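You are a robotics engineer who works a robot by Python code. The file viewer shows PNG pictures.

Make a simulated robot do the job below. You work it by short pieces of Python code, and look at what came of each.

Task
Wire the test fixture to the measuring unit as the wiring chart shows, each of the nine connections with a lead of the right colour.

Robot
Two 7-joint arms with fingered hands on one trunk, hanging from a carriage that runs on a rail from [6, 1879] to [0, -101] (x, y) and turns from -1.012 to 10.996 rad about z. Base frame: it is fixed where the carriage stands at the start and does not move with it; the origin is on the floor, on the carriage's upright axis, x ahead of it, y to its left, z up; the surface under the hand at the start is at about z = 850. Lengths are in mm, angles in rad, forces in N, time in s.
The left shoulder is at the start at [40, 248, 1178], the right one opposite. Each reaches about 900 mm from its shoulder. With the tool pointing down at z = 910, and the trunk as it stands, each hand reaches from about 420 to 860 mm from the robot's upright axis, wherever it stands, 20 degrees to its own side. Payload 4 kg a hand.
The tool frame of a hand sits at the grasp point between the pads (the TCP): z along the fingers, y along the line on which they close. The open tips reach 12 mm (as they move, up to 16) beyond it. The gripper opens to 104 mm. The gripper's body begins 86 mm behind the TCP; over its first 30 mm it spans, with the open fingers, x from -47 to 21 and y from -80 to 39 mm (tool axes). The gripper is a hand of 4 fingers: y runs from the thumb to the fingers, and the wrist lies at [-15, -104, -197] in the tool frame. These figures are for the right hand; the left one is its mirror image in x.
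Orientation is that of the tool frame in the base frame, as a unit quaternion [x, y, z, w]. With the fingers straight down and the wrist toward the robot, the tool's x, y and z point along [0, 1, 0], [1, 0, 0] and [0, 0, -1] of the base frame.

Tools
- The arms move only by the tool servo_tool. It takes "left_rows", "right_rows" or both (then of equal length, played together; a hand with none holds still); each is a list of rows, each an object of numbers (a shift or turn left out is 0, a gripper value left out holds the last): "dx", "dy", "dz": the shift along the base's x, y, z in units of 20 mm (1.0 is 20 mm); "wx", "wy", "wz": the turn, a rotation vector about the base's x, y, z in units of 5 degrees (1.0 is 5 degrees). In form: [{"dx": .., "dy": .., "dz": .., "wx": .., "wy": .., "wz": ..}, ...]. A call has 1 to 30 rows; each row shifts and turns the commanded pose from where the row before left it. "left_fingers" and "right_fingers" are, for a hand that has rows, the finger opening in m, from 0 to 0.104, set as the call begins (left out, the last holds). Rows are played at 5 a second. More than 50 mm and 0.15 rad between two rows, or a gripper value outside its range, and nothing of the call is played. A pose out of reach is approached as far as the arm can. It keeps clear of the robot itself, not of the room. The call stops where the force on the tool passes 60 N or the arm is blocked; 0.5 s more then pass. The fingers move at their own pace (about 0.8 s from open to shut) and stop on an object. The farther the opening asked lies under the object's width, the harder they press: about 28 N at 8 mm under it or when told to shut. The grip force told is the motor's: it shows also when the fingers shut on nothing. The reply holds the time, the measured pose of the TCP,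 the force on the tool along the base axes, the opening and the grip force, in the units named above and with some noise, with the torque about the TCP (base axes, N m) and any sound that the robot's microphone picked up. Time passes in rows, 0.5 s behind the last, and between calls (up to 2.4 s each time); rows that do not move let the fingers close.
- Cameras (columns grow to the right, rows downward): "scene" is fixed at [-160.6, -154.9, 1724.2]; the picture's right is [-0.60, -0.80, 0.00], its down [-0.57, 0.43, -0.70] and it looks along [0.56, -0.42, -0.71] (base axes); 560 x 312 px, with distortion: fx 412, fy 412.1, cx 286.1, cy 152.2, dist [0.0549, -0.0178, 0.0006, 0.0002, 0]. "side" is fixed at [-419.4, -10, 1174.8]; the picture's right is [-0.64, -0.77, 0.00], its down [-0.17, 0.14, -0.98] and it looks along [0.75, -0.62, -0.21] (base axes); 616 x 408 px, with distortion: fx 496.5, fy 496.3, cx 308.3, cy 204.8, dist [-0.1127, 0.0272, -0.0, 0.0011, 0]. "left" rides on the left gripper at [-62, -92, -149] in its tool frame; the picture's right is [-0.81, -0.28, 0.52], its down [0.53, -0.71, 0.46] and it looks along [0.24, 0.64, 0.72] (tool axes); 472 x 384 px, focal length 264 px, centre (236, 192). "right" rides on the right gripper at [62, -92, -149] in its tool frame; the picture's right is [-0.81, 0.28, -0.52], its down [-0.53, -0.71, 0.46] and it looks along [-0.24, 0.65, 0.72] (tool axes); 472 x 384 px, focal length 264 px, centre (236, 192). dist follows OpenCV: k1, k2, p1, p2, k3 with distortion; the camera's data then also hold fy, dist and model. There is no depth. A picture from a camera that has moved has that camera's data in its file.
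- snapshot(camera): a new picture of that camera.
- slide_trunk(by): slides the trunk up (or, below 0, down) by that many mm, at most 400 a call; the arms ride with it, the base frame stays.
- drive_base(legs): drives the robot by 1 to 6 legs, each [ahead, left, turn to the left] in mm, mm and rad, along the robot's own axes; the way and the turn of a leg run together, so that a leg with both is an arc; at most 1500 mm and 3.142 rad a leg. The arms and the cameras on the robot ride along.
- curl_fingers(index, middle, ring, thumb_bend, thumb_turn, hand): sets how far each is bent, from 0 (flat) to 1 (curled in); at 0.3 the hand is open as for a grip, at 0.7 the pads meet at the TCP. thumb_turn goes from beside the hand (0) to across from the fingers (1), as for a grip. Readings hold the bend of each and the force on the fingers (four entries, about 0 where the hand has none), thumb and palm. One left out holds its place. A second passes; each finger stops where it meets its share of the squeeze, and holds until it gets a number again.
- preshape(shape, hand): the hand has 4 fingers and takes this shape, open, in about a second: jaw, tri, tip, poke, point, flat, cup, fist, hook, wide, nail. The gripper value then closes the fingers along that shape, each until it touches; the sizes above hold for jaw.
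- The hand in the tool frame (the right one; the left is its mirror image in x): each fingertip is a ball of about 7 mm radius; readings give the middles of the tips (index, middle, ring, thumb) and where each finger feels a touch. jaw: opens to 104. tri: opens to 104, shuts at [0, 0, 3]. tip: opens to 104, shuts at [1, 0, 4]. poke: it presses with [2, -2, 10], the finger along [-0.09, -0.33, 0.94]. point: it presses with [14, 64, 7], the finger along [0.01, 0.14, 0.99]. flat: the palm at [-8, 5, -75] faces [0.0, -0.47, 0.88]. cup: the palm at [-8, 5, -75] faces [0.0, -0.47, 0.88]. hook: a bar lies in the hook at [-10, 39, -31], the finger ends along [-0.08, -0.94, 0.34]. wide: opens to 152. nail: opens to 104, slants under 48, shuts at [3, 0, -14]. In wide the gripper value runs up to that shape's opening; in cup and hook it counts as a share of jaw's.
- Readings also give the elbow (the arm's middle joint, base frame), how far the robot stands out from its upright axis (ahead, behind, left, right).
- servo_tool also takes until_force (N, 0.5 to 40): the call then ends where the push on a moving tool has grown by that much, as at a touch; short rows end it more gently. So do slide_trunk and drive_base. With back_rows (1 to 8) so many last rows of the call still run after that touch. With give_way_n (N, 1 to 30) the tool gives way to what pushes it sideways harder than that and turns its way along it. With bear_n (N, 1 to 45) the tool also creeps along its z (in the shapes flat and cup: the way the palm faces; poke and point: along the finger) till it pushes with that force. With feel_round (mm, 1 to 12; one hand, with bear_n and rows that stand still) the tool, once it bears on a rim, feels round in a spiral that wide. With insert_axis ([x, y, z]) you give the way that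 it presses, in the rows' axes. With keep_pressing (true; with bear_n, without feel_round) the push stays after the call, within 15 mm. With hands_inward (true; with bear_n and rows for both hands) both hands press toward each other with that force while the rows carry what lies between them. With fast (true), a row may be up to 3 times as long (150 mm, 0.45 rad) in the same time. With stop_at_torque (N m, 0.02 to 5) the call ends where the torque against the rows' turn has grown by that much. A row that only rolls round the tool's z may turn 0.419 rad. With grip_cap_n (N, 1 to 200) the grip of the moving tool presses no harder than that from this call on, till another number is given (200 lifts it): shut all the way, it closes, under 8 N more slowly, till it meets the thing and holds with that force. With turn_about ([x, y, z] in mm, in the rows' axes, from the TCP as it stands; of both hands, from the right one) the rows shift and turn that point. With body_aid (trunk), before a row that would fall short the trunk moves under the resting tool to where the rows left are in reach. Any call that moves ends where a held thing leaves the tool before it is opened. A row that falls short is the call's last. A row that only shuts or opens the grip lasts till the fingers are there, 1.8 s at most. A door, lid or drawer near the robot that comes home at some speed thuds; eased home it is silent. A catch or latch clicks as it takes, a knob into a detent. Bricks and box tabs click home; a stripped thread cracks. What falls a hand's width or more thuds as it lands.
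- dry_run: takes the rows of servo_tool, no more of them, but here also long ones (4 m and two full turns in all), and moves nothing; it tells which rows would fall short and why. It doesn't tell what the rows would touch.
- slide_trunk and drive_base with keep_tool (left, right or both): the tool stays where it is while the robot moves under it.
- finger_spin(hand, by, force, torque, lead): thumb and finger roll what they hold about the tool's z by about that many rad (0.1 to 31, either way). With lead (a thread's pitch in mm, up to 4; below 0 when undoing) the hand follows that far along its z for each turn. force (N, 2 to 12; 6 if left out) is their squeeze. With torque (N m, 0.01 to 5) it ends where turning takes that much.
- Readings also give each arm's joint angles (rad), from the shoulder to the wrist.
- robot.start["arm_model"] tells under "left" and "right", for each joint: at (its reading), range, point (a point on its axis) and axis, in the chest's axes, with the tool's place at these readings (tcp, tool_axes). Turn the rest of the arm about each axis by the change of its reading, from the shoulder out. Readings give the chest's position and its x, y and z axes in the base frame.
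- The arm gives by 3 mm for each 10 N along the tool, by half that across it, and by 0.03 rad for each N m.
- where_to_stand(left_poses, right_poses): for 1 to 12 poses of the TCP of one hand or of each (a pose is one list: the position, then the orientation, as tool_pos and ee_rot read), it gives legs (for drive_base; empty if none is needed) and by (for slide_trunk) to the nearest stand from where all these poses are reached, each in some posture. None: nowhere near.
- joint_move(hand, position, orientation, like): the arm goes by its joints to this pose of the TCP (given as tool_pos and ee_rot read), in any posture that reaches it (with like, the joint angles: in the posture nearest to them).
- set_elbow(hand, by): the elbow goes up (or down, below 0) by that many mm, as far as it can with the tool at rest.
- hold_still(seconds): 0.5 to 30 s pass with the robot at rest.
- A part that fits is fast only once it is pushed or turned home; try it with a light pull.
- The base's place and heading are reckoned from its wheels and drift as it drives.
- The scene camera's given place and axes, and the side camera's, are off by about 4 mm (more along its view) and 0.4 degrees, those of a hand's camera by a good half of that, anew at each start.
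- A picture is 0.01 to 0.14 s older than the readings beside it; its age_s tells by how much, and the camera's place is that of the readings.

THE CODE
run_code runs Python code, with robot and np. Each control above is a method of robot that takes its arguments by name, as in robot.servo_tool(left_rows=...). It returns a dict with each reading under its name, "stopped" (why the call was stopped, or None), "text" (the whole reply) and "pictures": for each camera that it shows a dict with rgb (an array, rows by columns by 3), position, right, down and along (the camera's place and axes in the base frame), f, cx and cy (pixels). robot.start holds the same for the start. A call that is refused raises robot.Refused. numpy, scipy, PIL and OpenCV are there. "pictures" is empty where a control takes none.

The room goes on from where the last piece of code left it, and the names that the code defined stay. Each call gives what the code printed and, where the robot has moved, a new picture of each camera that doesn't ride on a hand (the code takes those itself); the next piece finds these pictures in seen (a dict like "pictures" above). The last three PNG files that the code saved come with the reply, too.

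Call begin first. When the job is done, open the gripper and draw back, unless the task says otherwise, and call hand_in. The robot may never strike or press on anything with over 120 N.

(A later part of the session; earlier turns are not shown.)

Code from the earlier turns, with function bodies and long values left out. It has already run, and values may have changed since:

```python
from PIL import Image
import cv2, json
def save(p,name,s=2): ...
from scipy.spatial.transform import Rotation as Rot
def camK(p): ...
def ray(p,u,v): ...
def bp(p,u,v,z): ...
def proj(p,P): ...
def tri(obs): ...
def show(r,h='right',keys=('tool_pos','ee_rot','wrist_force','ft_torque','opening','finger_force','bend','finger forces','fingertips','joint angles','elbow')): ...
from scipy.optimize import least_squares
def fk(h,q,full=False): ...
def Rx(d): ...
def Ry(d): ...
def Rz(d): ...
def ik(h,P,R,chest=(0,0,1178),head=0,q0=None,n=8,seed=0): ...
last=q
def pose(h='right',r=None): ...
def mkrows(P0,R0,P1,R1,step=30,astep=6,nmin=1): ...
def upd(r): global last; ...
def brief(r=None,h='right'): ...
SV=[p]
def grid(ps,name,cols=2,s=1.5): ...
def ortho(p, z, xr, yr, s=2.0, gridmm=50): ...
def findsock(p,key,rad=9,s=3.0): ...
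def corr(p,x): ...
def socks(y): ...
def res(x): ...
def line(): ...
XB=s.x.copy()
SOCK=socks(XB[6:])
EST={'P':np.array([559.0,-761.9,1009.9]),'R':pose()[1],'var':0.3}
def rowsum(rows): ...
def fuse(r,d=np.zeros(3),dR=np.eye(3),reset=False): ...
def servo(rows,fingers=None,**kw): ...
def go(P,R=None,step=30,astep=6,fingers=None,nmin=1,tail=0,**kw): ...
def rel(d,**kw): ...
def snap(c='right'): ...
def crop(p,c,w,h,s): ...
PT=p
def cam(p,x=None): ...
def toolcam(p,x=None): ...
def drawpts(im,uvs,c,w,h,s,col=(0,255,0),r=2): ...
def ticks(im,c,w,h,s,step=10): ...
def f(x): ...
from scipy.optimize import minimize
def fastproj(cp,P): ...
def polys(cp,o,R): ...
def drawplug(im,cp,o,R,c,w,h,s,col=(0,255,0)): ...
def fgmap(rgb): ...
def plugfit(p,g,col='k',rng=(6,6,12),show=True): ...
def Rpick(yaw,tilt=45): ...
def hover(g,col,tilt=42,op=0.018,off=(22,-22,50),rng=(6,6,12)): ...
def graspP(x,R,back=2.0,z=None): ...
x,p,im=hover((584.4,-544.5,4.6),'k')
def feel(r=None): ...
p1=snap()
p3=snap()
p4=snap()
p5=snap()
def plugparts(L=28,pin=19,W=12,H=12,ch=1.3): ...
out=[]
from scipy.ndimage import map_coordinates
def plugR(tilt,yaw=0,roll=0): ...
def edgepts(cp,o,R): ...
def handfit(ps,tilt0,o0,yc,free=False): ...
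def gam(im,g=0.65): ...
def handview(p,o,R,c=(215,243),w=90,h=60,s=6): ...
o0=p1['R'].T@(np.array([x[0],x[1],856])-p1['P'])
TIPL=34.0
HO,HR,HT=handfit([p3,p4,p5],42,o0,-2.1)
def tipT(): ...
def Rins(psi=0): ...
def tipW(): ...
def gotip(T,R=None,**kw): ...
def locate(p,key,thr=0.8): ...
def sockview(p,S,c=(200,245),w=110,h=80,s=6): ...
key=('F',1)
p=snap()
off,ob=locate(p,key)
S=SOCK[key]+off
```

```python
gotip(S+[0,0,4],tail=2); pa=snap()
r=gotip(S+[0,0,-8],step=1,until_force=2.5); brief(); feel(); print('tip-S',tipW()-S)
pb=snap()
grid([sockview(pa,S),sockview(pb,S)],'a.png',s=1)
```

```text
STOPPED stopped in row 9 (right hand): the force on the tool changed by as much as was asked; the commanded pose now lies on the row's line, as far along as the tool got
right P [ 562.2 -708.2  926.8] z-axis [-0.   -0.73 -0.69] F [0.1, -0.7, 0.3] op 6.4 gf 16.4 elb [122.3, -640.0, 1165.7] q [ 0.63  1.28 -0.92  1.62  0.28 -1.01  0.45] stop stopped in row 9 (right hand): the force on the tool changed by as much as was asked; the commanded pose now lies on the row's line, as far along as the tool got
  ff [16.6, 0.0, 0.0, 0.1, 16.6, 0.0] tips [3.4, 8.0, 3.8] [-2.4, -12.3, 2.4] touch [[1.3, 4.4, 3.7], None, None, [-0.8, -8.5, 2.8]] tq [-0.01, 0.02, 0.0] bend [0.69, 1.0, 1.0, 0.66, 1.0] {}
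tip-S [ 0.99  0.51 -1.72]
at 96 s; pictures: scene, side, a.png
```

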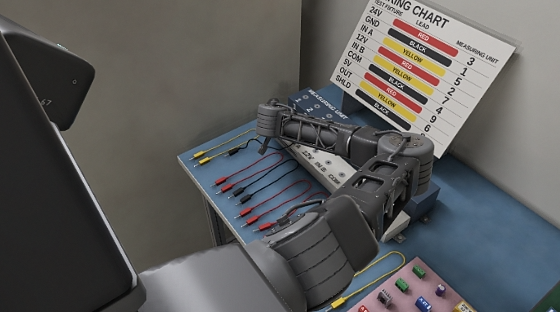

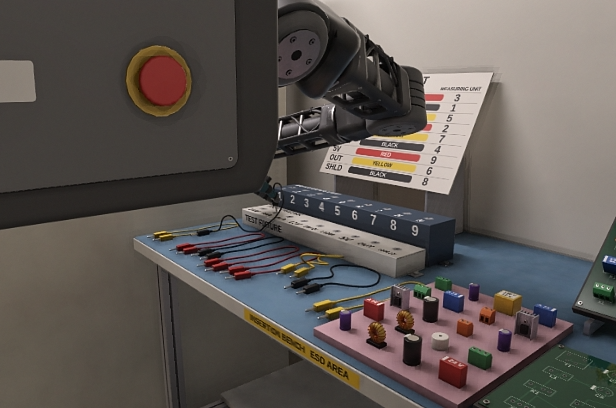

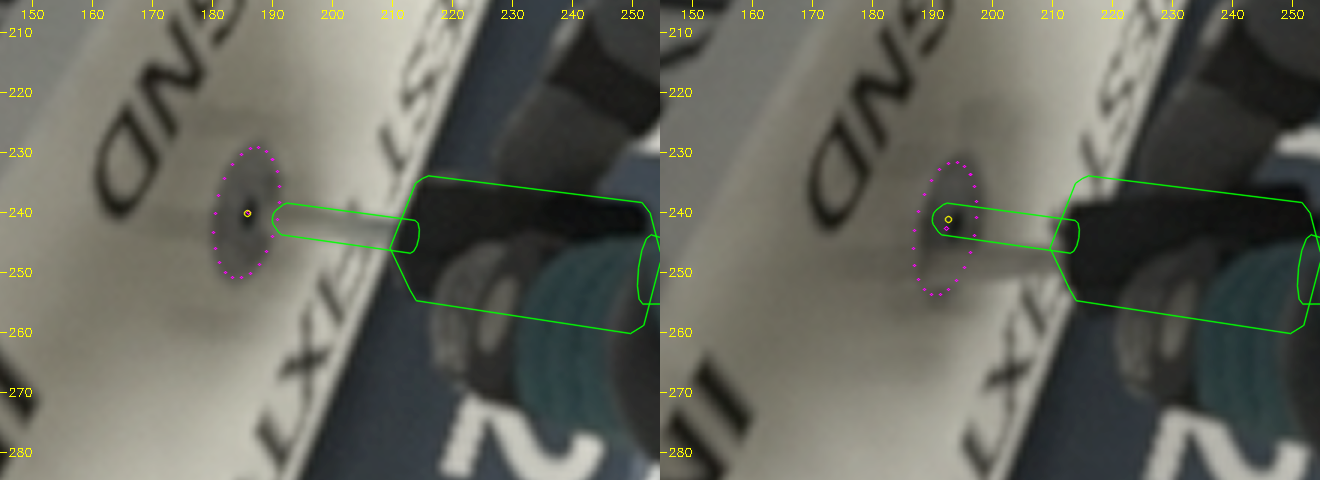

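```python
rel((0,0,12),step=4,tail=3); brief(); feel(); pc=snap()
c=(220,245);w,h,s=90,70,6
grid([ticks(gam(crop(p,c,w,h,s),0.55),c,w,h,s) for p in (pa,pb,pc)],'a.png',s=1,cols=3)
```

```text
right P [ 560.8 -708.5  939. ] z-axis [-0.   -0.73 -0.68] F [0.2, 0.44, -0.25] op 5.4 gf 12.4 elb [124.5, -643.2, 1169.4] q [ 0.64  1.3  -0.9   1.64  0.3  -1.03  0.43] stop None
  ff [12.2, 0.0, 0.0, 0.0, 12.2, 0.0] tips [1.3, 8.6, 4.3] [3.2, -11.8, 2.7] touch [[2.8, 5.0, 4.1], None, None, [3.3, -7.3, 2.0]] tq [0.01, 0.01, -0.02] bend [0.67, 1.0, 1.0, 0.66, 1.0] {}
at 98 s; pictures: scene, side, a.png
```

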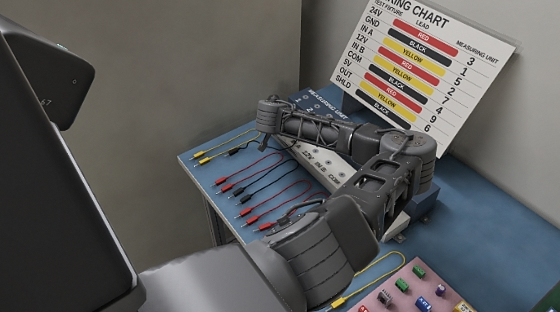

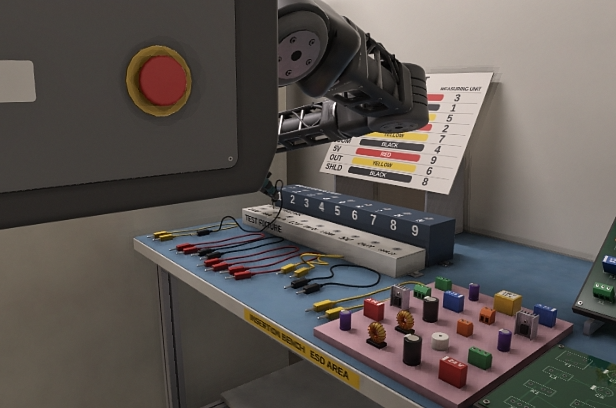

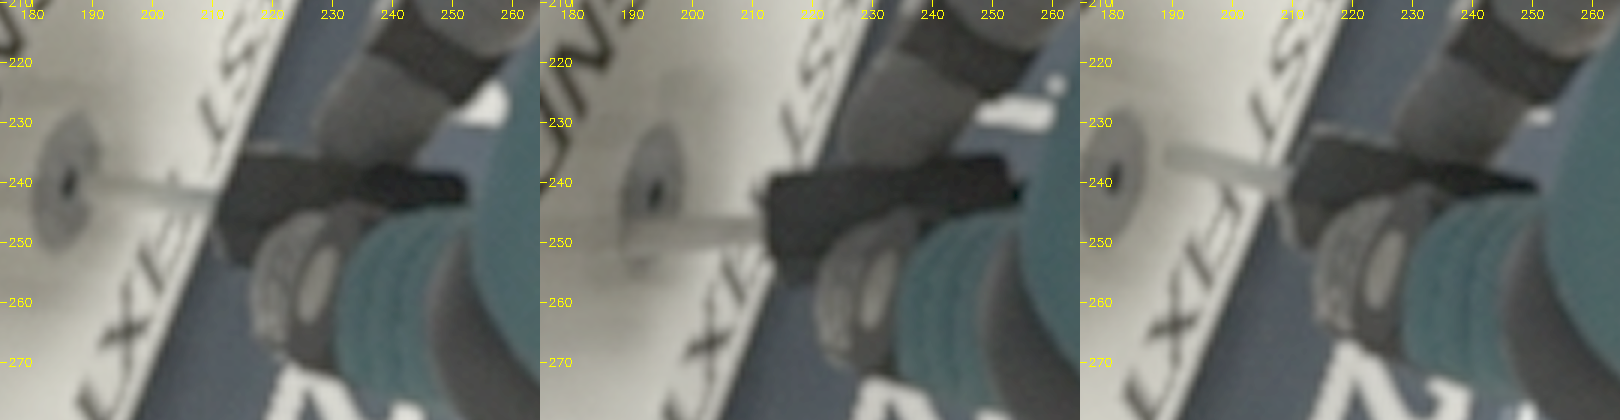

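```python
cpb=cam(pb); print('touch tip',bp(cpb,190,248.5,S[2]+1)-bp(cpb,193.8,241.8,S[2]))
ps=[]
for i in range(5):
    upd(robot.hold_still(seconds=1.0)); print(last['right_finger_force'],last['right_opening'],end=''); feel(); ps.append(snap())
grid([ticks(gam(crop(p,c,w,h,s),0.55),c,w,h,s) for p in ps[::2]],'a.png',s=1,cols=3)
```

```text
touch tip [-7.66  2.86  1.  ]
12.6 5.4  ff [12.1, 0.0, 0.0, 0.0, 12.0, 0.0] tips [1.3, 8.6, 4.3] [3.2, -11.8, 2.7] touch [[1.1, 5.4, 3.8], None, None, [1.8, -6.7, 3.0]] tq [0.0, 0.0, -0.02] bend [0.67, 1.0, 1.0, 0.66, 1.0] {}
12.4 5.3  ff [12.2, 0.0, 0.0, 0.1, 12.2, 0.0] tips [1.3, 8.6, 4.3] [1.5, -11.5, 2.9] touch [[1.0, 4.4, 3.6], None, None, [0.9, -7.6, 4.1]] tq [0.03, 0.01, -0.01] bend [0.67, 1.0, 1.0, 0.66, 1.0] {}
12.6 5.3  ff [12.2, 0.0, 0.0, 0.0, 12.2, 0.0] tips [1.3, 8.6, 4.3] [1.5, -11.5, 2.9] touch [[0.2, 5.4, 4.3], None, None, [0.9, -6.9, 2.8]] tq [0.03, -0.03, 0.0] bend [0.67, 1.0, 1.0, 0.66, 1.0] {}
12.9 5.3  ff [12.2, 0.0, 0.1, 0.1, 12.2, 0.0] tips [1.3, 8.6, 4.3] [1.5, -11.5, 2.9] touch [[0.6, 5.3, 4.5], None, None, [1.4, -7.2, 3.2]] tq [0.0, 0.0, -0.01] bend [0.67, 1.0, 1.0, 0.66, 1.0] {}
12.9 5.3  ff [12.2, 0.0, 0.1, 0.0, 12.3, 0.0] tips [1.3, 8.6, 4.3] [1.5, -11.5, 2.9] touch [[0.2, 5.6, 4.3], None, None, [1.0, -6.6, 3.0]] tq [0.0, 0.0, 0.02] bend [0.67, 1.0, 1.0, 0.66, 1.0] {}
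at 103 s; pictures: scene, side, a.png
```

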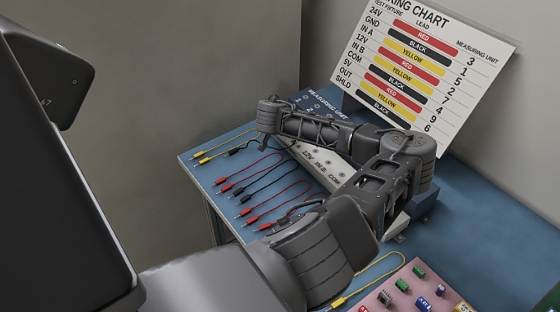

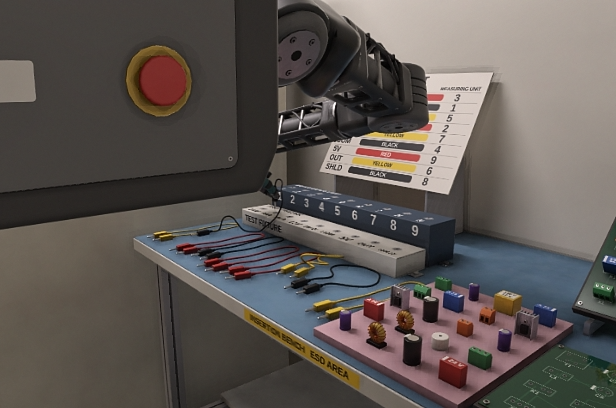

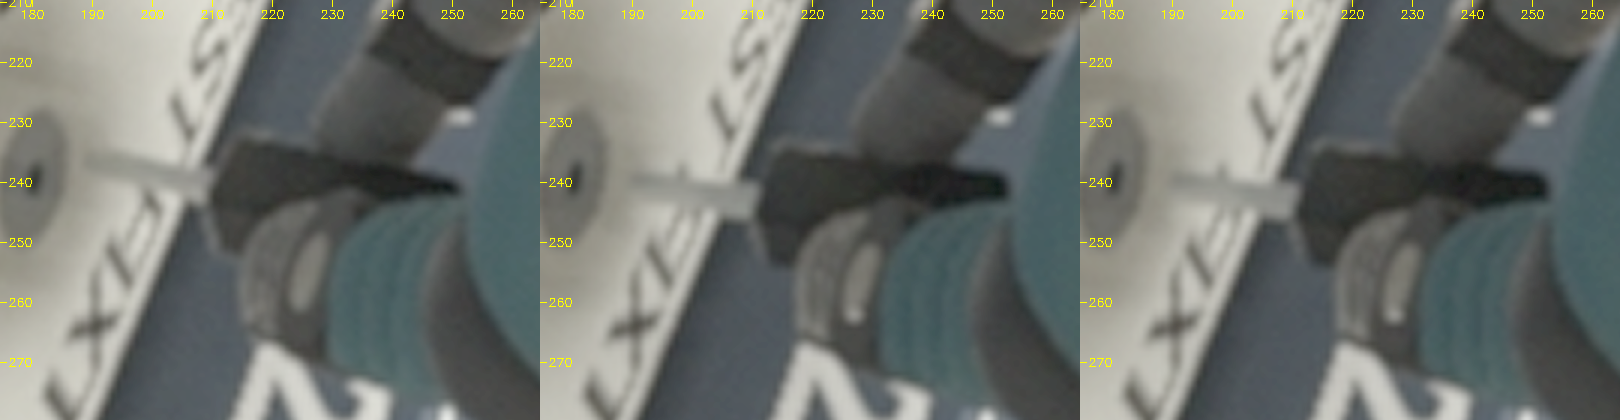

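```python
def handfit(ps,tilt0,o0,yc,yaw=3.0,wide=True):
    cp=toolcam(ps[0]); Gs=[]
    for p in ps:
        f=np.minimum(p['rgb'].astype(np.float32),200); f=np.sqrt(f+4)
        Gs.append([(cv2.Sobel(f[...,c],cv2.CV_32F,1,0)/8,cv2.Sobel(f[...,c],cv2.CV_32F,0,1)/8) for c in range(3)])
    def mk(x): return np.array([o0[0]+x[0],yc,o0[2]+x[1]]),plugR(tilt0+x[2],yaw)
    def sc(x):
        E=edgepts(cp,*mk(x)); t=0
        for G in Gs:
            g2=sum((map_coordinates(gx,[E[:,1],E[:,0]],order=1)*E[:,2]+map_coordinates(gy,[E[:,1],E[:,0]],order=1)*E[:,3])**2 for gx,gy in G)
            t+=(np.tanh(np.sqrt(g2)/2)*E[:,4]).sum()/E[:,4].sum()
        return -t/len(Gs)
    A=(-3,-1.5,0,1.5,3) if wide else (-1,0,1)
    G=[(a,b,t) for a in A for b in A for t in((-9,-6,-3,0,3,6,9) if wide else (-3,0,3))]
    best=None
    for x in sorted(G,key=sc)[:3]:
        x=np.array(x,float); r=minimize(sc,x,method='Nelder-Mead',options=dict(initial_simplex=np.vstack([x,x+np.diag([.7,.7,2])]),xatol=.05,fatol=1e-4))
        if best is None or r.fun<best.fun: best=r
    o,R=mk(best.x); print('  handfit d',best.x,'score',round(-best.fun,3),'o',o,'tilt',round(tilt0+best.x[2],1),'tip',o+TIPL*R[:,1]); return o,R,tilt0+best.x[2]
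HO,HR,HT=handfit(ps[2:],42,HO,-1.5,4.0)
gotip(S+[0,0,13],Rins(),tail=3); p=snap(); off,ob=locate(p,key); S=SOCK[key]+off
V=[sockview(p,S,w=80,h=60,c=(205,243))]
gotip(S+[0,0,3],tail=2)
for dz in (1,0,-1,-2,-3):
    gotip(S+[0,0,dz],tail=3); p=snap(); print(dz,last['right_mean force'],last['right_finger_force'],end=''); feel()
    c=(205,243);V.append(ticks(gam(crop(p,c,80,60,6),0.6),c,80,60,6))
    if last['right_mean force'][2]>1.2: break
grid(V,'a.png',s=1,cols=3)
```

```text
handfit d [-0.94  0.72 -6.24] score 0.51 o [-1.76 -1.5   9.31] tilt 35.8 tip [25.77 -3.87 29.13]
  socks [('F0', 0.97, [-3.0, 1.7]), ('F1', 0.93, [-2.6, 1.7]), ('M2', 0.83, [-1.7, 5.3])]
  offset [-1.3  -0.36 -0.96 -0.04  0.05  0.16]
1 [-0.01, -0.06, 0.0] 12.4  ff [12.2, 0.1, 0.1, 0.1, 12.1, 0.1] tips [1.3, 8.6, 4.3] [1.3, -12.0, 2.8] touch [[0.5, 5.2, 4.4], None, None, [1.2, -7.0, 2.9]] tq [-0.01, 0.02, -0.01] bend [0.67, 1.0, 1.0, 0.66, 1.0] {}
0 [0.2, 0.21, -0.31] 12.3  ff [12.3, 0.0, 0.0, 0.0, 12.1, 0.0] tips [1.3, 8.6, 4.3] [1.3, -12.0, 2.8] touch [[1.2, 5.2, 4.7], None, None, [0.8, -7.6, 2.9]] tq [-0.04, 0.0, -0.03] bend [0.67, 1.0, 1.0, 0.66, 1.0] {}
-1 [-0.19, -0.43, 0.09] 12.6  ff [12.1, 0.0, 0.0, 0.1, 12.2, 0.0] tips [1.3, 8.6, 4.3] [1.3, -12.0, 2.8] touch [[0.8, 5.1, 3.9], None, None, [1.7, -7.0, 2.6]] tq [0.0, 0.04, 0.02] bend [0.67, 1.0, 1.0, 0.66, 1.0] {}
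-2 [-0.43, -0.01, 1.01] 12.9  ff [12.2, 0.0, 0.0, 0.0, 12.2, 0.0] tips [1.3, 8.6, 4.3] [1.3, -12.0, 2.8] touch [[1.4, 5.5, 4.5], None, None, [0.4, -7.4, 2.8]] tq [0.0, 0.01, 0.01] bend [0.67, 1.0, 1.0, 0.66, 1.0] {}
-3 [0.14, 0.51, 2.54] 28.5  ff [26.8, 0.1, 0.0, 0.0, 26.7, 0.0] tips [0.8, 7.4, 4.6] [0.7, -11.8, 2.4] touch [[0.5, 4.9, 3.4], None, None, [0.9, -7.1, 3.6]] tq [0.03, 0.02, 0.01] bend [0.68, 1.0, 1.0, 0.66, 1.0] {}
at 110 s; pictures: scene, side, a.png
```

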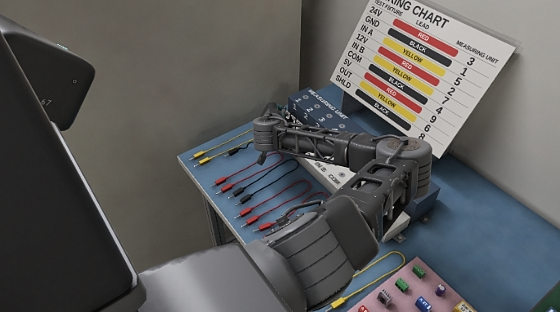

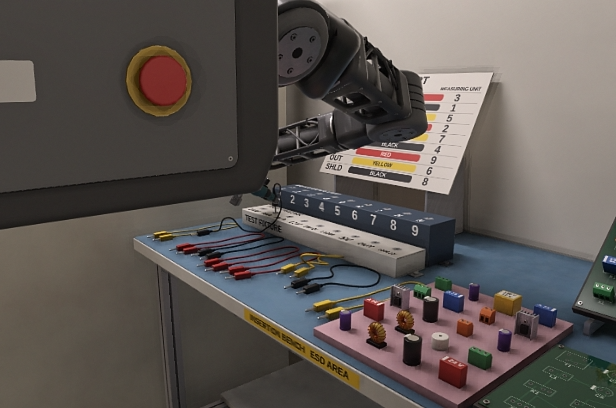

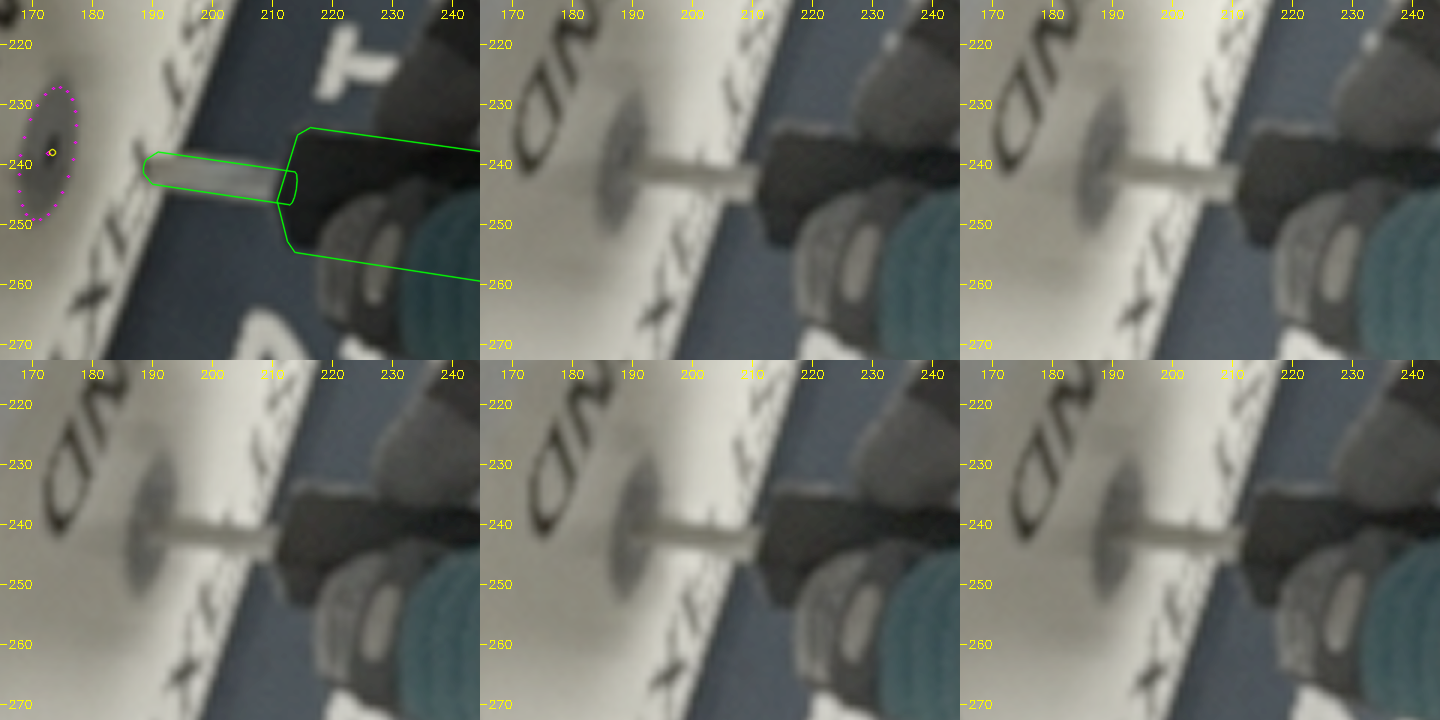

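```python
V=[]
for dz in (-4,-5,-6,-7,-8,-9):
    servo([dict(dz=-0.05)]+[{}]*3); p=snap(); print(dz,last['right_tool_pos'],last['right_mean force'],last['right_finger_force'],end=''); feel()
    c=(205,243);V.append(ticks(gam(crop(p,c,80,60,6),0.6),c,80,60,6))
    if last['right_mean force'][2]>9: break
grid(V,'a.png',s=1,cols=3)
```

```text
-4 [558.8, -707.2, 925.7] [0.0, 1.29, 4.19] 27.7  ff [28.1, 0.0, 0.0, 0.0, 28.0, 0.0] tips [0.9, 9.1, 4.0] [0.3, -10.3, 2.1] touch [[0.7, 5.0, 4.4], None, None, [0.3, -7.3, 3.5]] tq [0.0, 0.02, -0.01] bend [0.67, 1.0, 1.0, 0.66, 1.0] {}
-5 [559.9, -706.8, 925.6] [0.31, 1.0, 5.76] 27.6  ff [28.2, 0.0, 0.1, 0.0, 28.3, 0.1] tips [0.9, 9.1, 4.0] [0.3, -10.3, 2.1] touch [[1.5, 4.6, 4.6], None, None, [-0.6, -7.1, 2.9]] tq [0.01, 0.0, -0.03] bend [0.67, 1.0, 1.0, 0.66, 1.0] {}
-6 [559.7, -706.8, 925.7] [0.25, 1.07, 6.18] 27.7  ff [28.0, 0.1, 0.0, 0.1, 28.2, 0.0] tips [0.9, 9.1, 4.0] [0.3, -10.3, 2.1] touch [[0.8, 5.1, 4.3], None, None, [0.0, -7.1, 3.2]] tq [-0.05, 0.02, 0.01] bend [0.67, 1.0, 1.0, 0.66, 1.0] {}
-7 [559.7, -706.9, 925.6] [0.05, 1.57, 7.7] 28.1  ff [27.9, 0.0, 0.0, 0.0, 28.4, 0.0] tips [0.9, 9.1, 4.0] [0.3, -10.3, 2.1] touch [[0.9, 4.9, 4.3], None, None, [-0.4, -6.3, 3.1]] tq [-0.01, 0.04, 0.03] bend [0.67, 1.0, 1.0, 0.66, 1.0] {}
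-8 [560.0, -707.0, 925.5] [-0.59, 1.59, 9.26] 27.7  ff [27.9, 0.0, 0.1, 0.0, 28.5, 0.0] tips [0.9, 9.1, 4.0] [0.3, -10.3, 2.1] touch [[1.0, 4.9, 4.4], None, None, [0.0, -5.9, 3.1]] tq [0.0, 0.02, 0.01] bend [0.67, 1.0, 1.0, 0.66, 1.0] {}
at 114 s; pictures: scene, side, a.png
```

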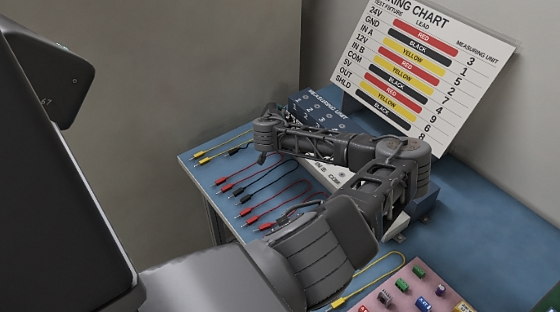

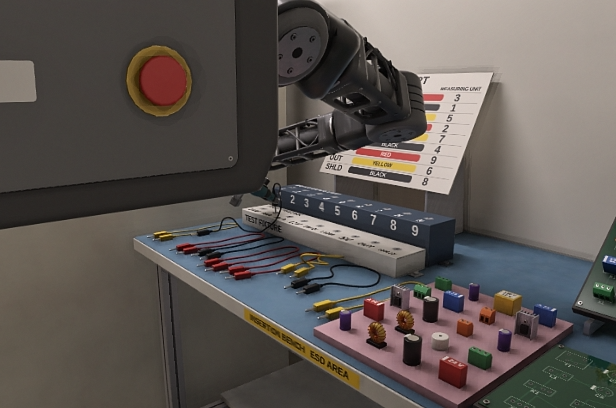

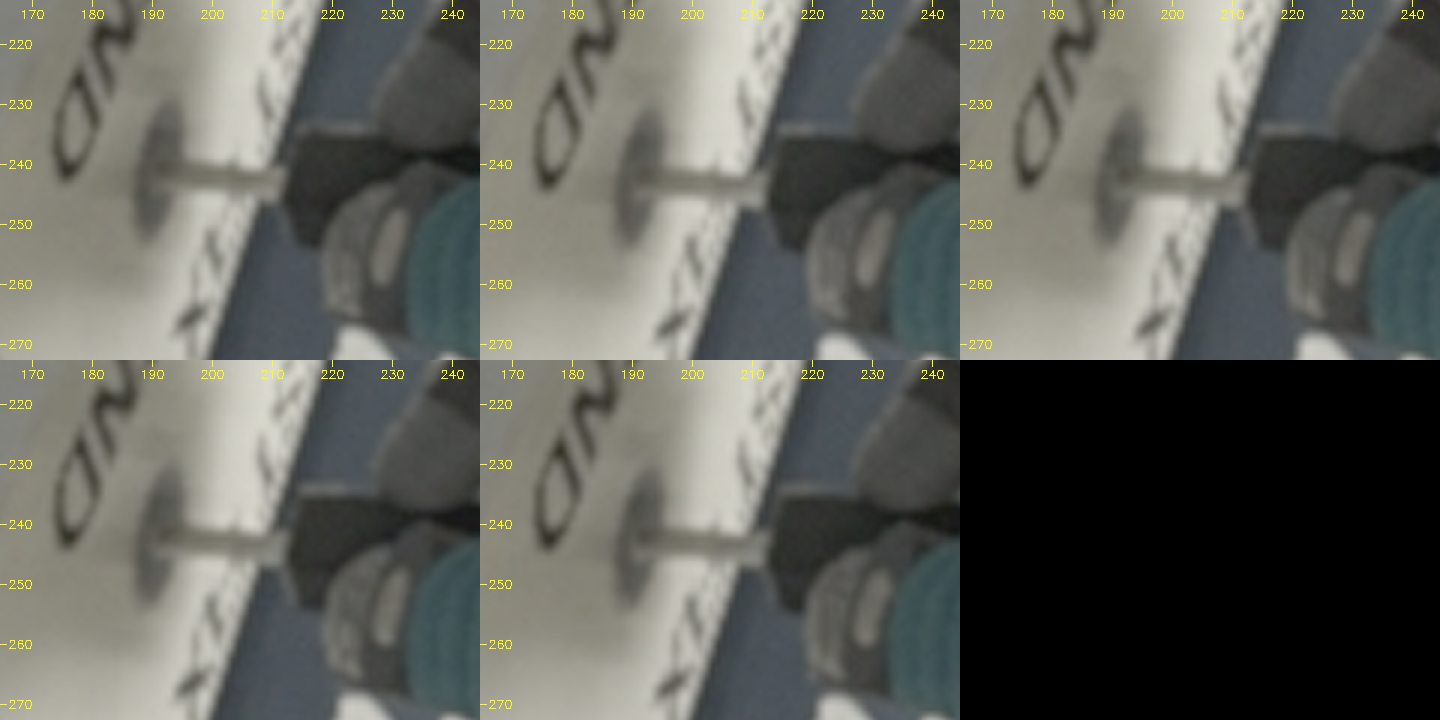

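```python
V=[]
for dz in range(6):
    servo([dict(dz=-0.05)]+[{}]*3); p=snap(); print(dz,last['right_tool_pos'],last['right_mean force'],last['right_finger_force'],end=''); feel()
    c=(205,243);V.append(ticks(gam(crop(p,c,80,60,6),0.6),c,80,60,6))
    if last['right_mean force'][2]>14.5 or abs(last['right_fingertips'][0][0]-last['right_fingertips'][3][0])>4: break
grid(V,'a.png',s=1,cols=3)
```

```text
0 [561.0, -706.5, 925.2] [-0.15, 1.89, 10.83] 27.7  ff [28.0, 0.1, 0.0, 0.0, 28.9, 0.0] tips [0.9, 9.1, 4.0] [-1.4, -11.6, 1.8] touch [[0.6, 5.2, 4.3], None, None, [0.0, -7.3, 3.5]] tq [-0.02, 0.04, -0.01] bend [0.67, 1.0, 1.0, 0.66, 1.0] {}
1 [560.8, -706.1, 925.2] [0.21, 2.29, 11.06] 28.6  ff [28.0, 0.0, 0.0, 0.0, 29.0, 0.0] tips [0.9, 9.1, 4.0] [-0.4, -11.1, 1.4] touch [[0.3, 5.6, 4.4], None, None, [0.0, -6.2, 3.4]] tq [0.0, 0.07, -0.03] bend [0.67, 1.0, 1.0, 0.66, 1.0] {}
2 [561.1, -706.9, 925.6] [-0.95, 2.45, 12.66] 28.0  ff [28.0, 0.0, 0.0, 0.0, 29.2, 0.1] tips [0.9, 9.1, 4.0] [-0.4, -11.1, 1.4] touch [[0.4, 5.2, 4.3], None, None, [-0.3, -7.7, 3.2]] tq [-0.04, 0.02, -0.04] bend [0.67, 1.0, 1.0, 0.66, 1.0] {}
3 [561.4, -706.5, 925.4] [-0.84, 2.34, 13.93] 28.5  ff [27.8, 0.1, 0.0, 0.1, 29.4, 0.0] tips [0.9, 9.1, 4.0] [-0.4, -11.1, 1.4] touch [[0.9, 4.8, 4.0], None, None, [-0.2, -7.1, 2.7]] tq [0.01, 0.04, -0.04] bend [0.67, 1.0, 1.0, 0.66, 1.0] {}
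4 [561.6, -706.9, 925.1] [-0.25, 2.71, 15.54] 28.3  ff [29.1, 0.0, 0.0, 0.0, 30.7, 0.1] tips [0.9, 9.1, 4.0] [-0.4, -11.1, 1.4] touch [[0.9, 5.1, 3.3], None, None, [0.0, -6.1, 2.7]] tq [-0.02, 0.04, 0.01] bend [0.67, 1.0, 1.0, 0.66, 1.0] {}
at 119 s; pictures: scene, side, a.png
```

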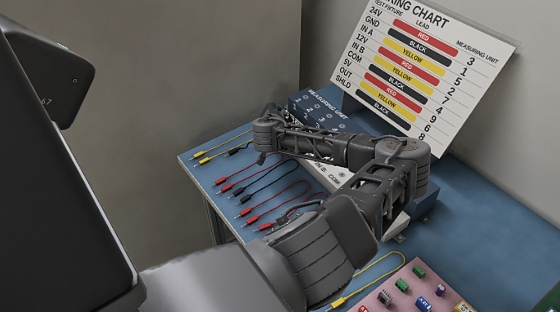

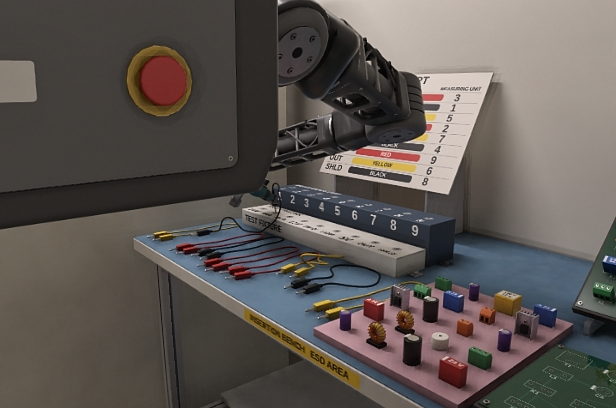

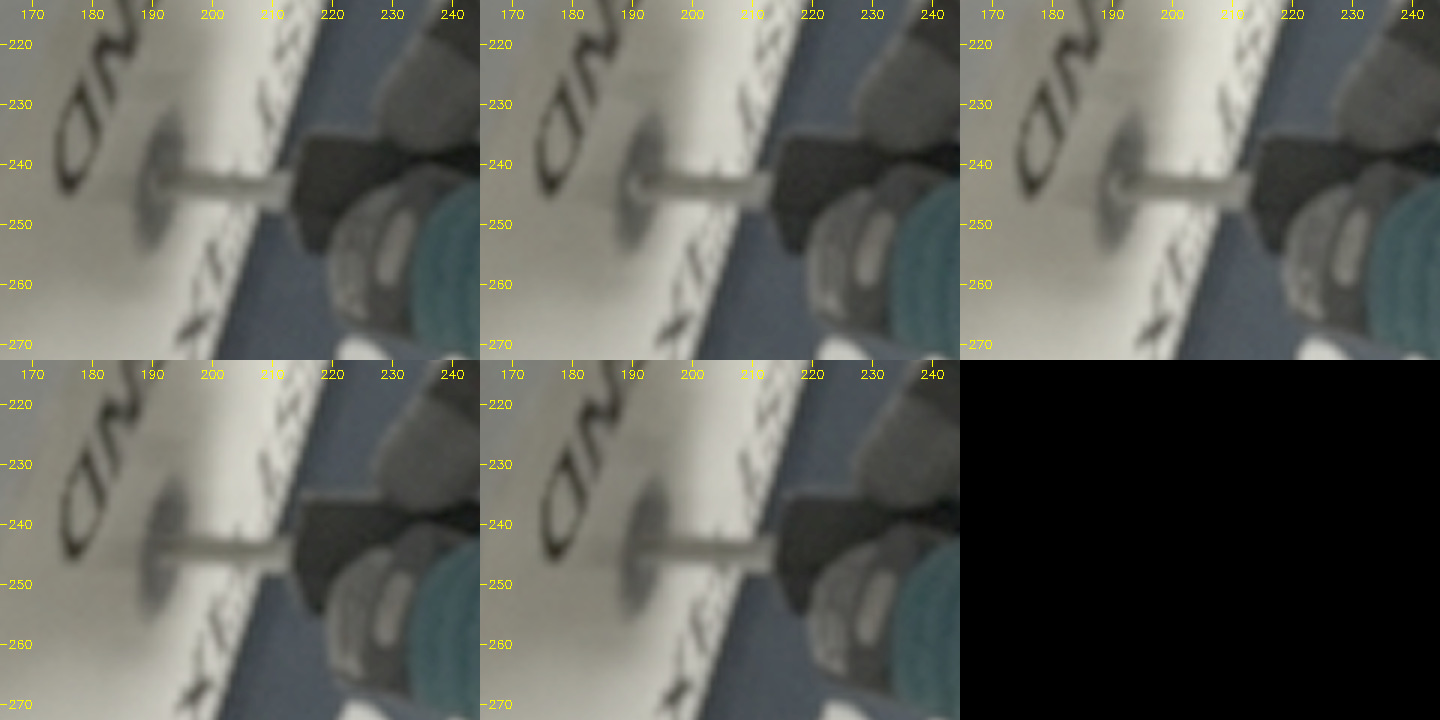

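```python
pload=p
c=(200,243); A=ticks(gam(crop(pload,c,50,36,14),0.8),c,50,36,14)
servo([dict(dz=0.2)]*6+[{}]*4); brief(); feel(); print(EST['P'],tipW()-S)
upd(robot.hold_still(seconds=2)); feel()
p=snap(); B=ticks(gam(crop(p,c,50,36,14),0.8),c,50,36,14)
q=SV[10]; uv=proj(corr(q,XB[:6]),SOCK[('F',0)])[0].round(); C=crop(q,uv,50,36,14)
q=SV[1]; uv=proj(corr(q,XB[:6]),SOCK[('F',4)])[0].round()-[0,5]; D=crop(q,uv,50,36,14)
grid([A,B,C,D],'a.png',s=1)
```

```text
right P [ 558.7 -705.6  939.2] z-axis [ 0.04 -0.81 -0.59] F [0.32, 0.19, -0.04] op 5.0 gf 13.0 elb [112.9, -644.6, 1161.7] q [ 0.59  1.28 -0.92  1.68  0.09 -1.07  0.55] stop None
  ff [14.3, 0.0, 0.0, 0.1, 14.4, 0.0] tips [5.2, 5.1, 3.2] [-3.2, -11.1, 1.7] touch [[2.8, 0.9, 3.0], None, None, [-2.3, -9.9, 3.1]] tq [0.01, 0.0, -0.02] bend [0.71, 1.0, 1.0, 0.66, 1.0] {}
[ 558.7 -705.6  939.2] [-0.78  0.76 11.24]
  ff [10.5, 0.0, 0.1, 0.0, 10.6, 0.0] tips [1.1, 6.7, 4.6] [6.7, -10.1, 3.2] touch [[2.8, 2.7, 4.7], None, None, [6.0, -8.0, 3.2]] tq [0.0, -0.01, -0.01] bend [0.69, 1.0, 1.0, 0.67, 0.98] {}
at 124 s; pictures: scene, side, a.png
```

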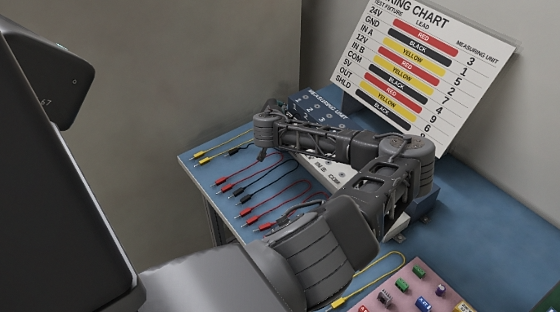

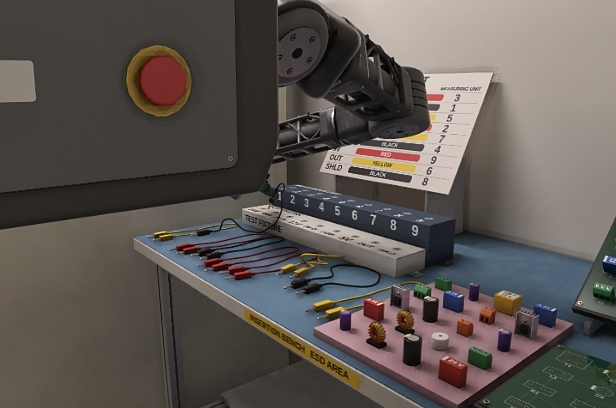

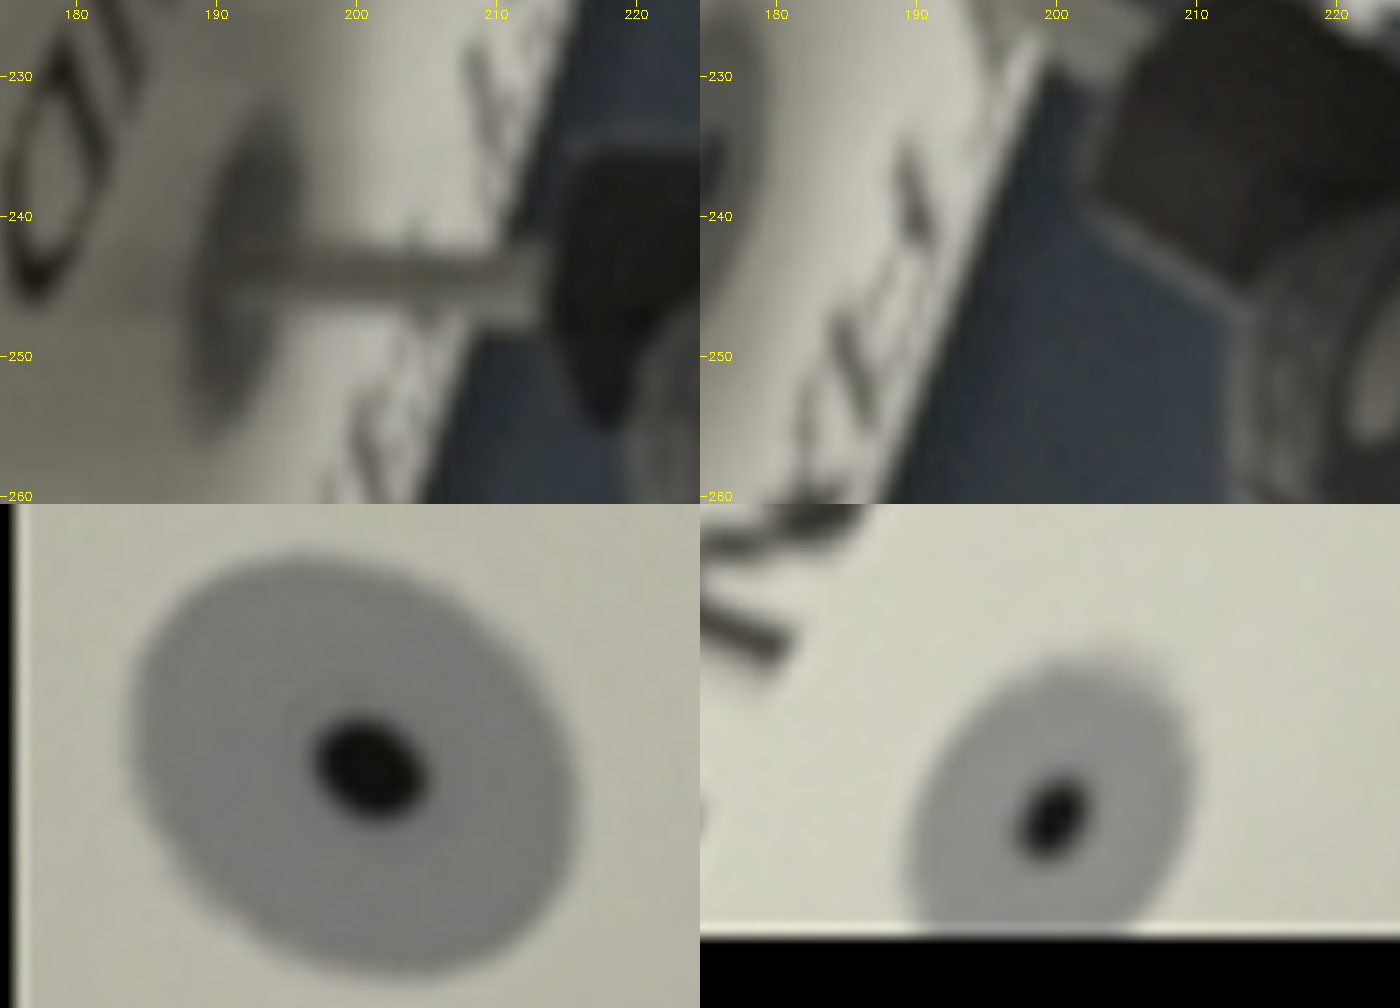

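```python
ps=[]
for i in range(8):
    upd(robot.hold_still(seconds=0.7)); print(last['right_finger_force'],last['right_opening'],end=''); feel(); ps.append(snap())
c=(220,240);w,h,s=90,70,4
grid([ticks(gam(crop(p,c,w,h,s),0.55),c,w,h,s) for p in ps],'a.png',s=1,cols=4)
```

```text
12.4 6.0  ff [10.7, 0.0, 0.0, 0.0, 10.7, 0.0] tips [2.5, 6.4, 4.1] [0.3, -11.5, 2.1] touch [[2.3, 2.0, 3.8], None, None, [-0.4, -10.8, 1.6]] tq [0.0, 0.01, 0.01] bend [0.7, 1.0, 1.0, 0.66, 1.0] {}
13.1 5.1  ff [10.7, 0.0, 0.0, 0.0, 10.8, 0.1] tips [1.0, 6.5, 3.9] [0.9, -11.8, 2.7] touch [[1.4, 1.5, 2.6], None, None, [1.0, -10.0, 2.9]] tq [0.0, -0.01, 0.02] bend [0.7, 1.0, 1.0, 0.66, 1.0] {}
12.5 5.1  ff [10.9, 0.0, 0.0, 0.0, 10.8, 0.1] tips [1.0, 6.5, 3.9] [0.9, -11.8, 2.7] touch [[1.5, 1.8, 3.5], None, None, [1.2, -9.7, 2.2]] tq [0.0, 0.0, 0.03] bend [0.7, 1.0, 1.0, 0.66, 1.0] {}
12.4 4.5  ff [10.0, 0.1, 0.0, 0.1, 10.1, 0.0] tips [3.5, 6.0, 3.5] [0.9, -11.8, 2.7] touch [[2.8, 1.8, 4.0], None, None, [2.3, -9.2, 2.8]] tq [0.0, -0.01, -0.01] bend [0.7, 1.0, 1.0, 0.66, 1.0] {}
12.5 4.5  ff [11.1, 0.0, 0.1, 0.1, 11.1, 0.1] tips [0.6, 6.0, 3.8] [1.2, -11.9, 3.1] touch [[1.2, 2.4, 3.7], None, None, [1.7, -9.6, 3.2]] tq [0.0, 0.0, -0.01] bend [0.7, 1.0, 1.0, 0.66, 1.0] {}
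12.2 4.5  ff [11.1, 0.0, 0.1, 0.0, 11.2, 0.0] tips [0.6, 6.0, 3.8] [1.2, -11.9, 3.1] touch [[1.7, 1.9, 3.1], None, None, [1.6, -9.9, 3.0]] tq [-0.02, 0.01, -0.01] bend [0.7, 1.0, 1.0, 0.66, 1.0] {}
12.8 4.5  ff [11.0, 0.0, 0.1, 0.1, 11.1, 0.1] tips [0.6, 6.0, 3.8] [1.2, -11.9, 3.1] touch [[0.8, 1.7, 3.0], None, None, [1.2, -9.6, 3.4]] tq [0.02, -0.03, 0.01] bend [0.7, 1.0, 1.0, 0.66, 1.0] {}
12.3 5.6  ff [11.9, 0.0, 0.0, 0.1, 11.9, 0.0] tips [0.9, 6.5, 4.2] [1.7, -10.7, 2.0] touch [[1.4, 2.1, 3.3], None, None, [1.1, -10.2, 1.5]] tq [0.0, -0.02, -0.02] bend [0.7, 1.0, 1.0, 0.66, 1.0] {}
at 130 s; pictures: scene, side, a.png
```

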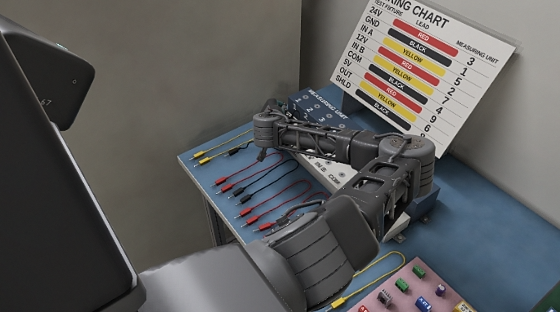

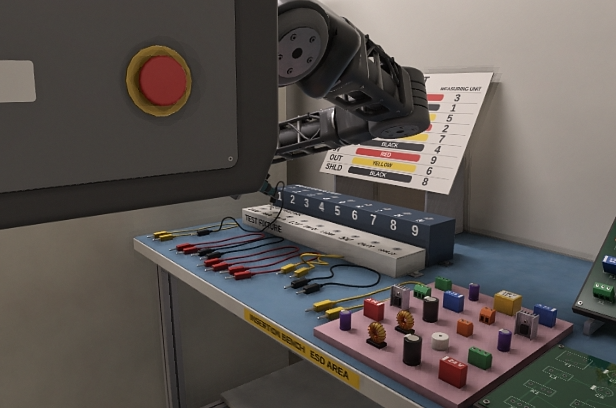

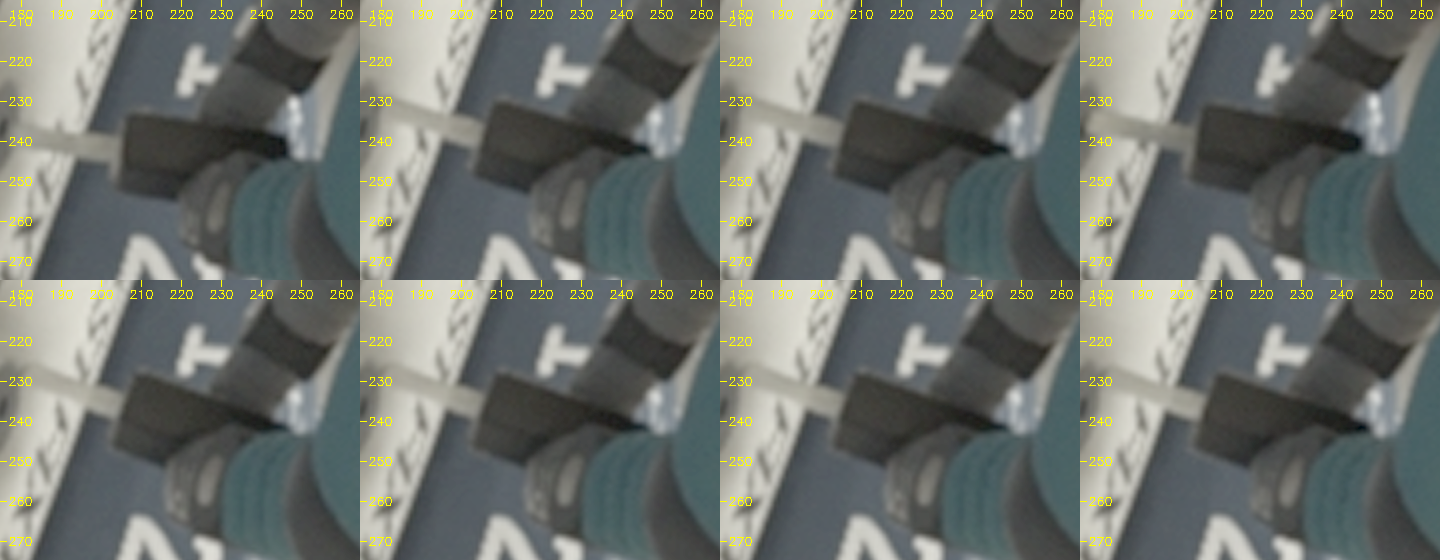

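```python
servo([{}]*3,grip_cap_n=7); feel()
go((560,-640,975),Rpick(0,-48),step=15); feel()
go((570,-580,960),Rpick(0,0),step=15); feel()
go((583,-535,885),Rpick(0,42),step=15,tail=2); brief(); feel()
p=snap()
r=go((583,-535,860),step=1,until_force=2); brief(); feel(); pa=snap()
c=(220,240);w,h,s=110,80,5
grid([ticks(gam(crop(q,c,w,h,s),0.7),c,w,h,s) for q in (p,pa)],'a.png',s=1,cols=2)
```

```text
ff [3.4, 0.1, 0.0, 0.0, 3.5, 0.0] tips [2.4, 8.0, 4.3] [1.0, -12.1, 2.0] touch [[1.4, 2.2, 3.5], None, None, [0.5, -9.0, 2.5]] tq [0.0, 0.01, -0.01] bend [0.69, 1.0, 1.0, 0.65, 1.0] {}
  ff [2.8, 0.0, 0.0, 0.1, 2.8, 0.1] tips [0.9, 8.0, 3.3] [0.6, -11.7, 3.2] touch [[1.0, 2.7, 3.9], None, None, [0.7, -8.8, 2.7]] tq [0.01, 0.0, -0.01] bend [0.68, 0.98, 1.0, 0.66, 1.0] {}
  ff [2.9, 0.0, 0.1, 0.0, 2.8, 0.1] tips [0.9, 8.0, 3.3] [0.6, -11.7, 3.2] touch [[0.8, 2.5, 3.9], None, None, [0.5, -8.5, 3.3]] tq [0.04, -0.02, 0.0] bend [0.68, 0.98, 1.0, 0.66, 1.0] {}
right P [ 584.3 -535.9  885.4] z-axis [ 0.    0.67 -0.75] F [-0.11, -0.37, -0.23] op 6.0 gf 3.2 elb [142.3, -610.9, 1103.1] q [ 0.46  1.05 -0.54  1.16  2.04 -0.87 -0.28] stop None
  ff [2.8, 0.0, 0.1, 0.0, 2.8, 0.1] tips [0.9, 8.0, 3.3] [0.6, -11.7, 3.2] touch [[0.7, 3.4, 4.3], None, None, [0.7, -9.0, 3.0]] tq [-0.02, -0.01, 0.01] bend [0.68, 0.98, 1.0, 0.66, 1.0] {}
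STOPPED stopped in row 26 (right hand): the force on the tool changed by as much as was asked; the commanded pose now lies on the row's line, as far along as the tool got
right P [ 584.  -535.6  861.4] z-axis [ 0.    0.67 -0.75] F [-0.3, 1.0, 1.3] op 5.2 gf 3.8 elb [147.2, -604.6, 1089.5] q [ 0.46  1.   -0.53  1.1   2.04 -0.88 -0.34] stop stopped in row 26 (right hand): the force on the tool changed by as much as was asked; the commanded pose now lies on the row's line, as far along as the tool got
  ff [3.1, 0.0, 0.0, 0.1, 3.7, 0.0] tips [0.9, 8.0, 3.3] [0.6, -11.7, 3.2] touch [[0.7, 3.4, 4.0], None, None, [-0.3, -9.8, 4.7]] tq [0.03, 0.01, 0.04] bend [0.68, 0.98, 1.0, 0.66, 1.0] {}
at 143 s; pictures: scene, side, a.png
```

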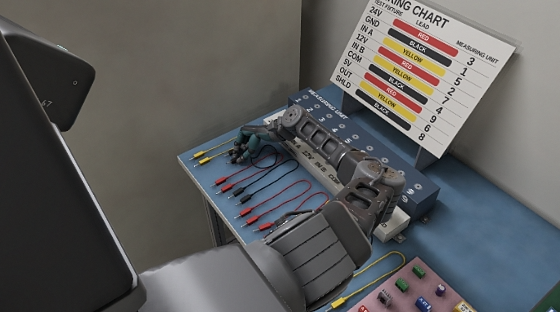

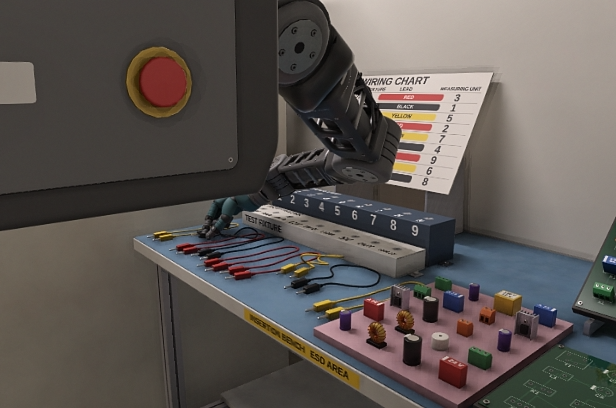

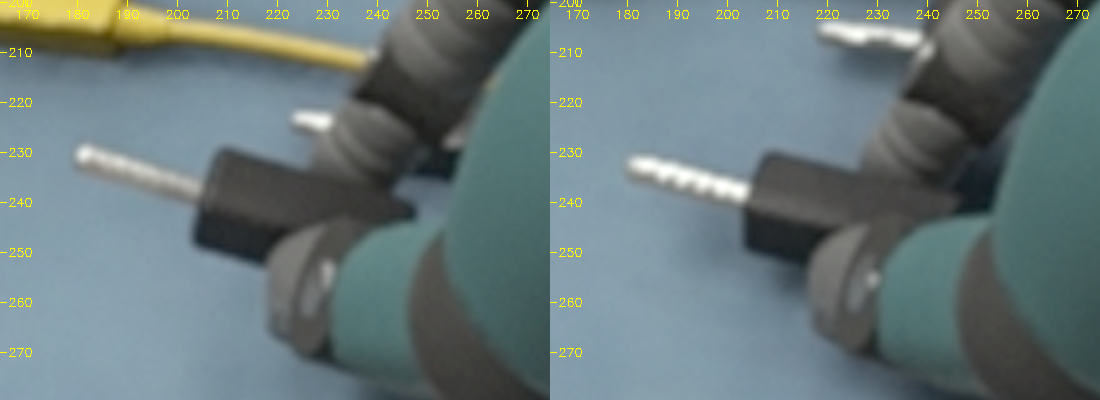

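```python
rel((0,0,0.7)); servo([{}]*4,fingers=0.018); feel(); pa=snap()
rel((0,0,20),step=5)
x,p,im=hover((582,-526,0),'k',rng=(6,9,18))
c=(220,240);w,h,s=130,110,4
grid([gam(crop(pa,c,w,h,s)),im],'a.png',s=1); save(p,'b.png')
```

```text
ff [0.1, 0.0, 0.0, 0.0, 0.3, 0.0] tips [1.1, 13.8, 5.7] [1.1, -18.5, 2.1] touch None tq [0.02, 0.04, 0.05] bend [0.63, 0.98, 1.0, 0.61, 1.0] {}
right P [ 603.5 -547.2  905.7] z-axis [-0.01  0.67 -0.74] F [-0.22, -0.37, 0.47] op 16.8 gf 0.0 elb [160.1, -605.5, 1105.2] q [ 0.57  1.01 -0.55  1.06  1.99 -0.96 -0.27] stop None
plug [ 582.43 -526.17   11.5 ] 846
at 147 s; pictures: scene, side, a.png, b.png
```

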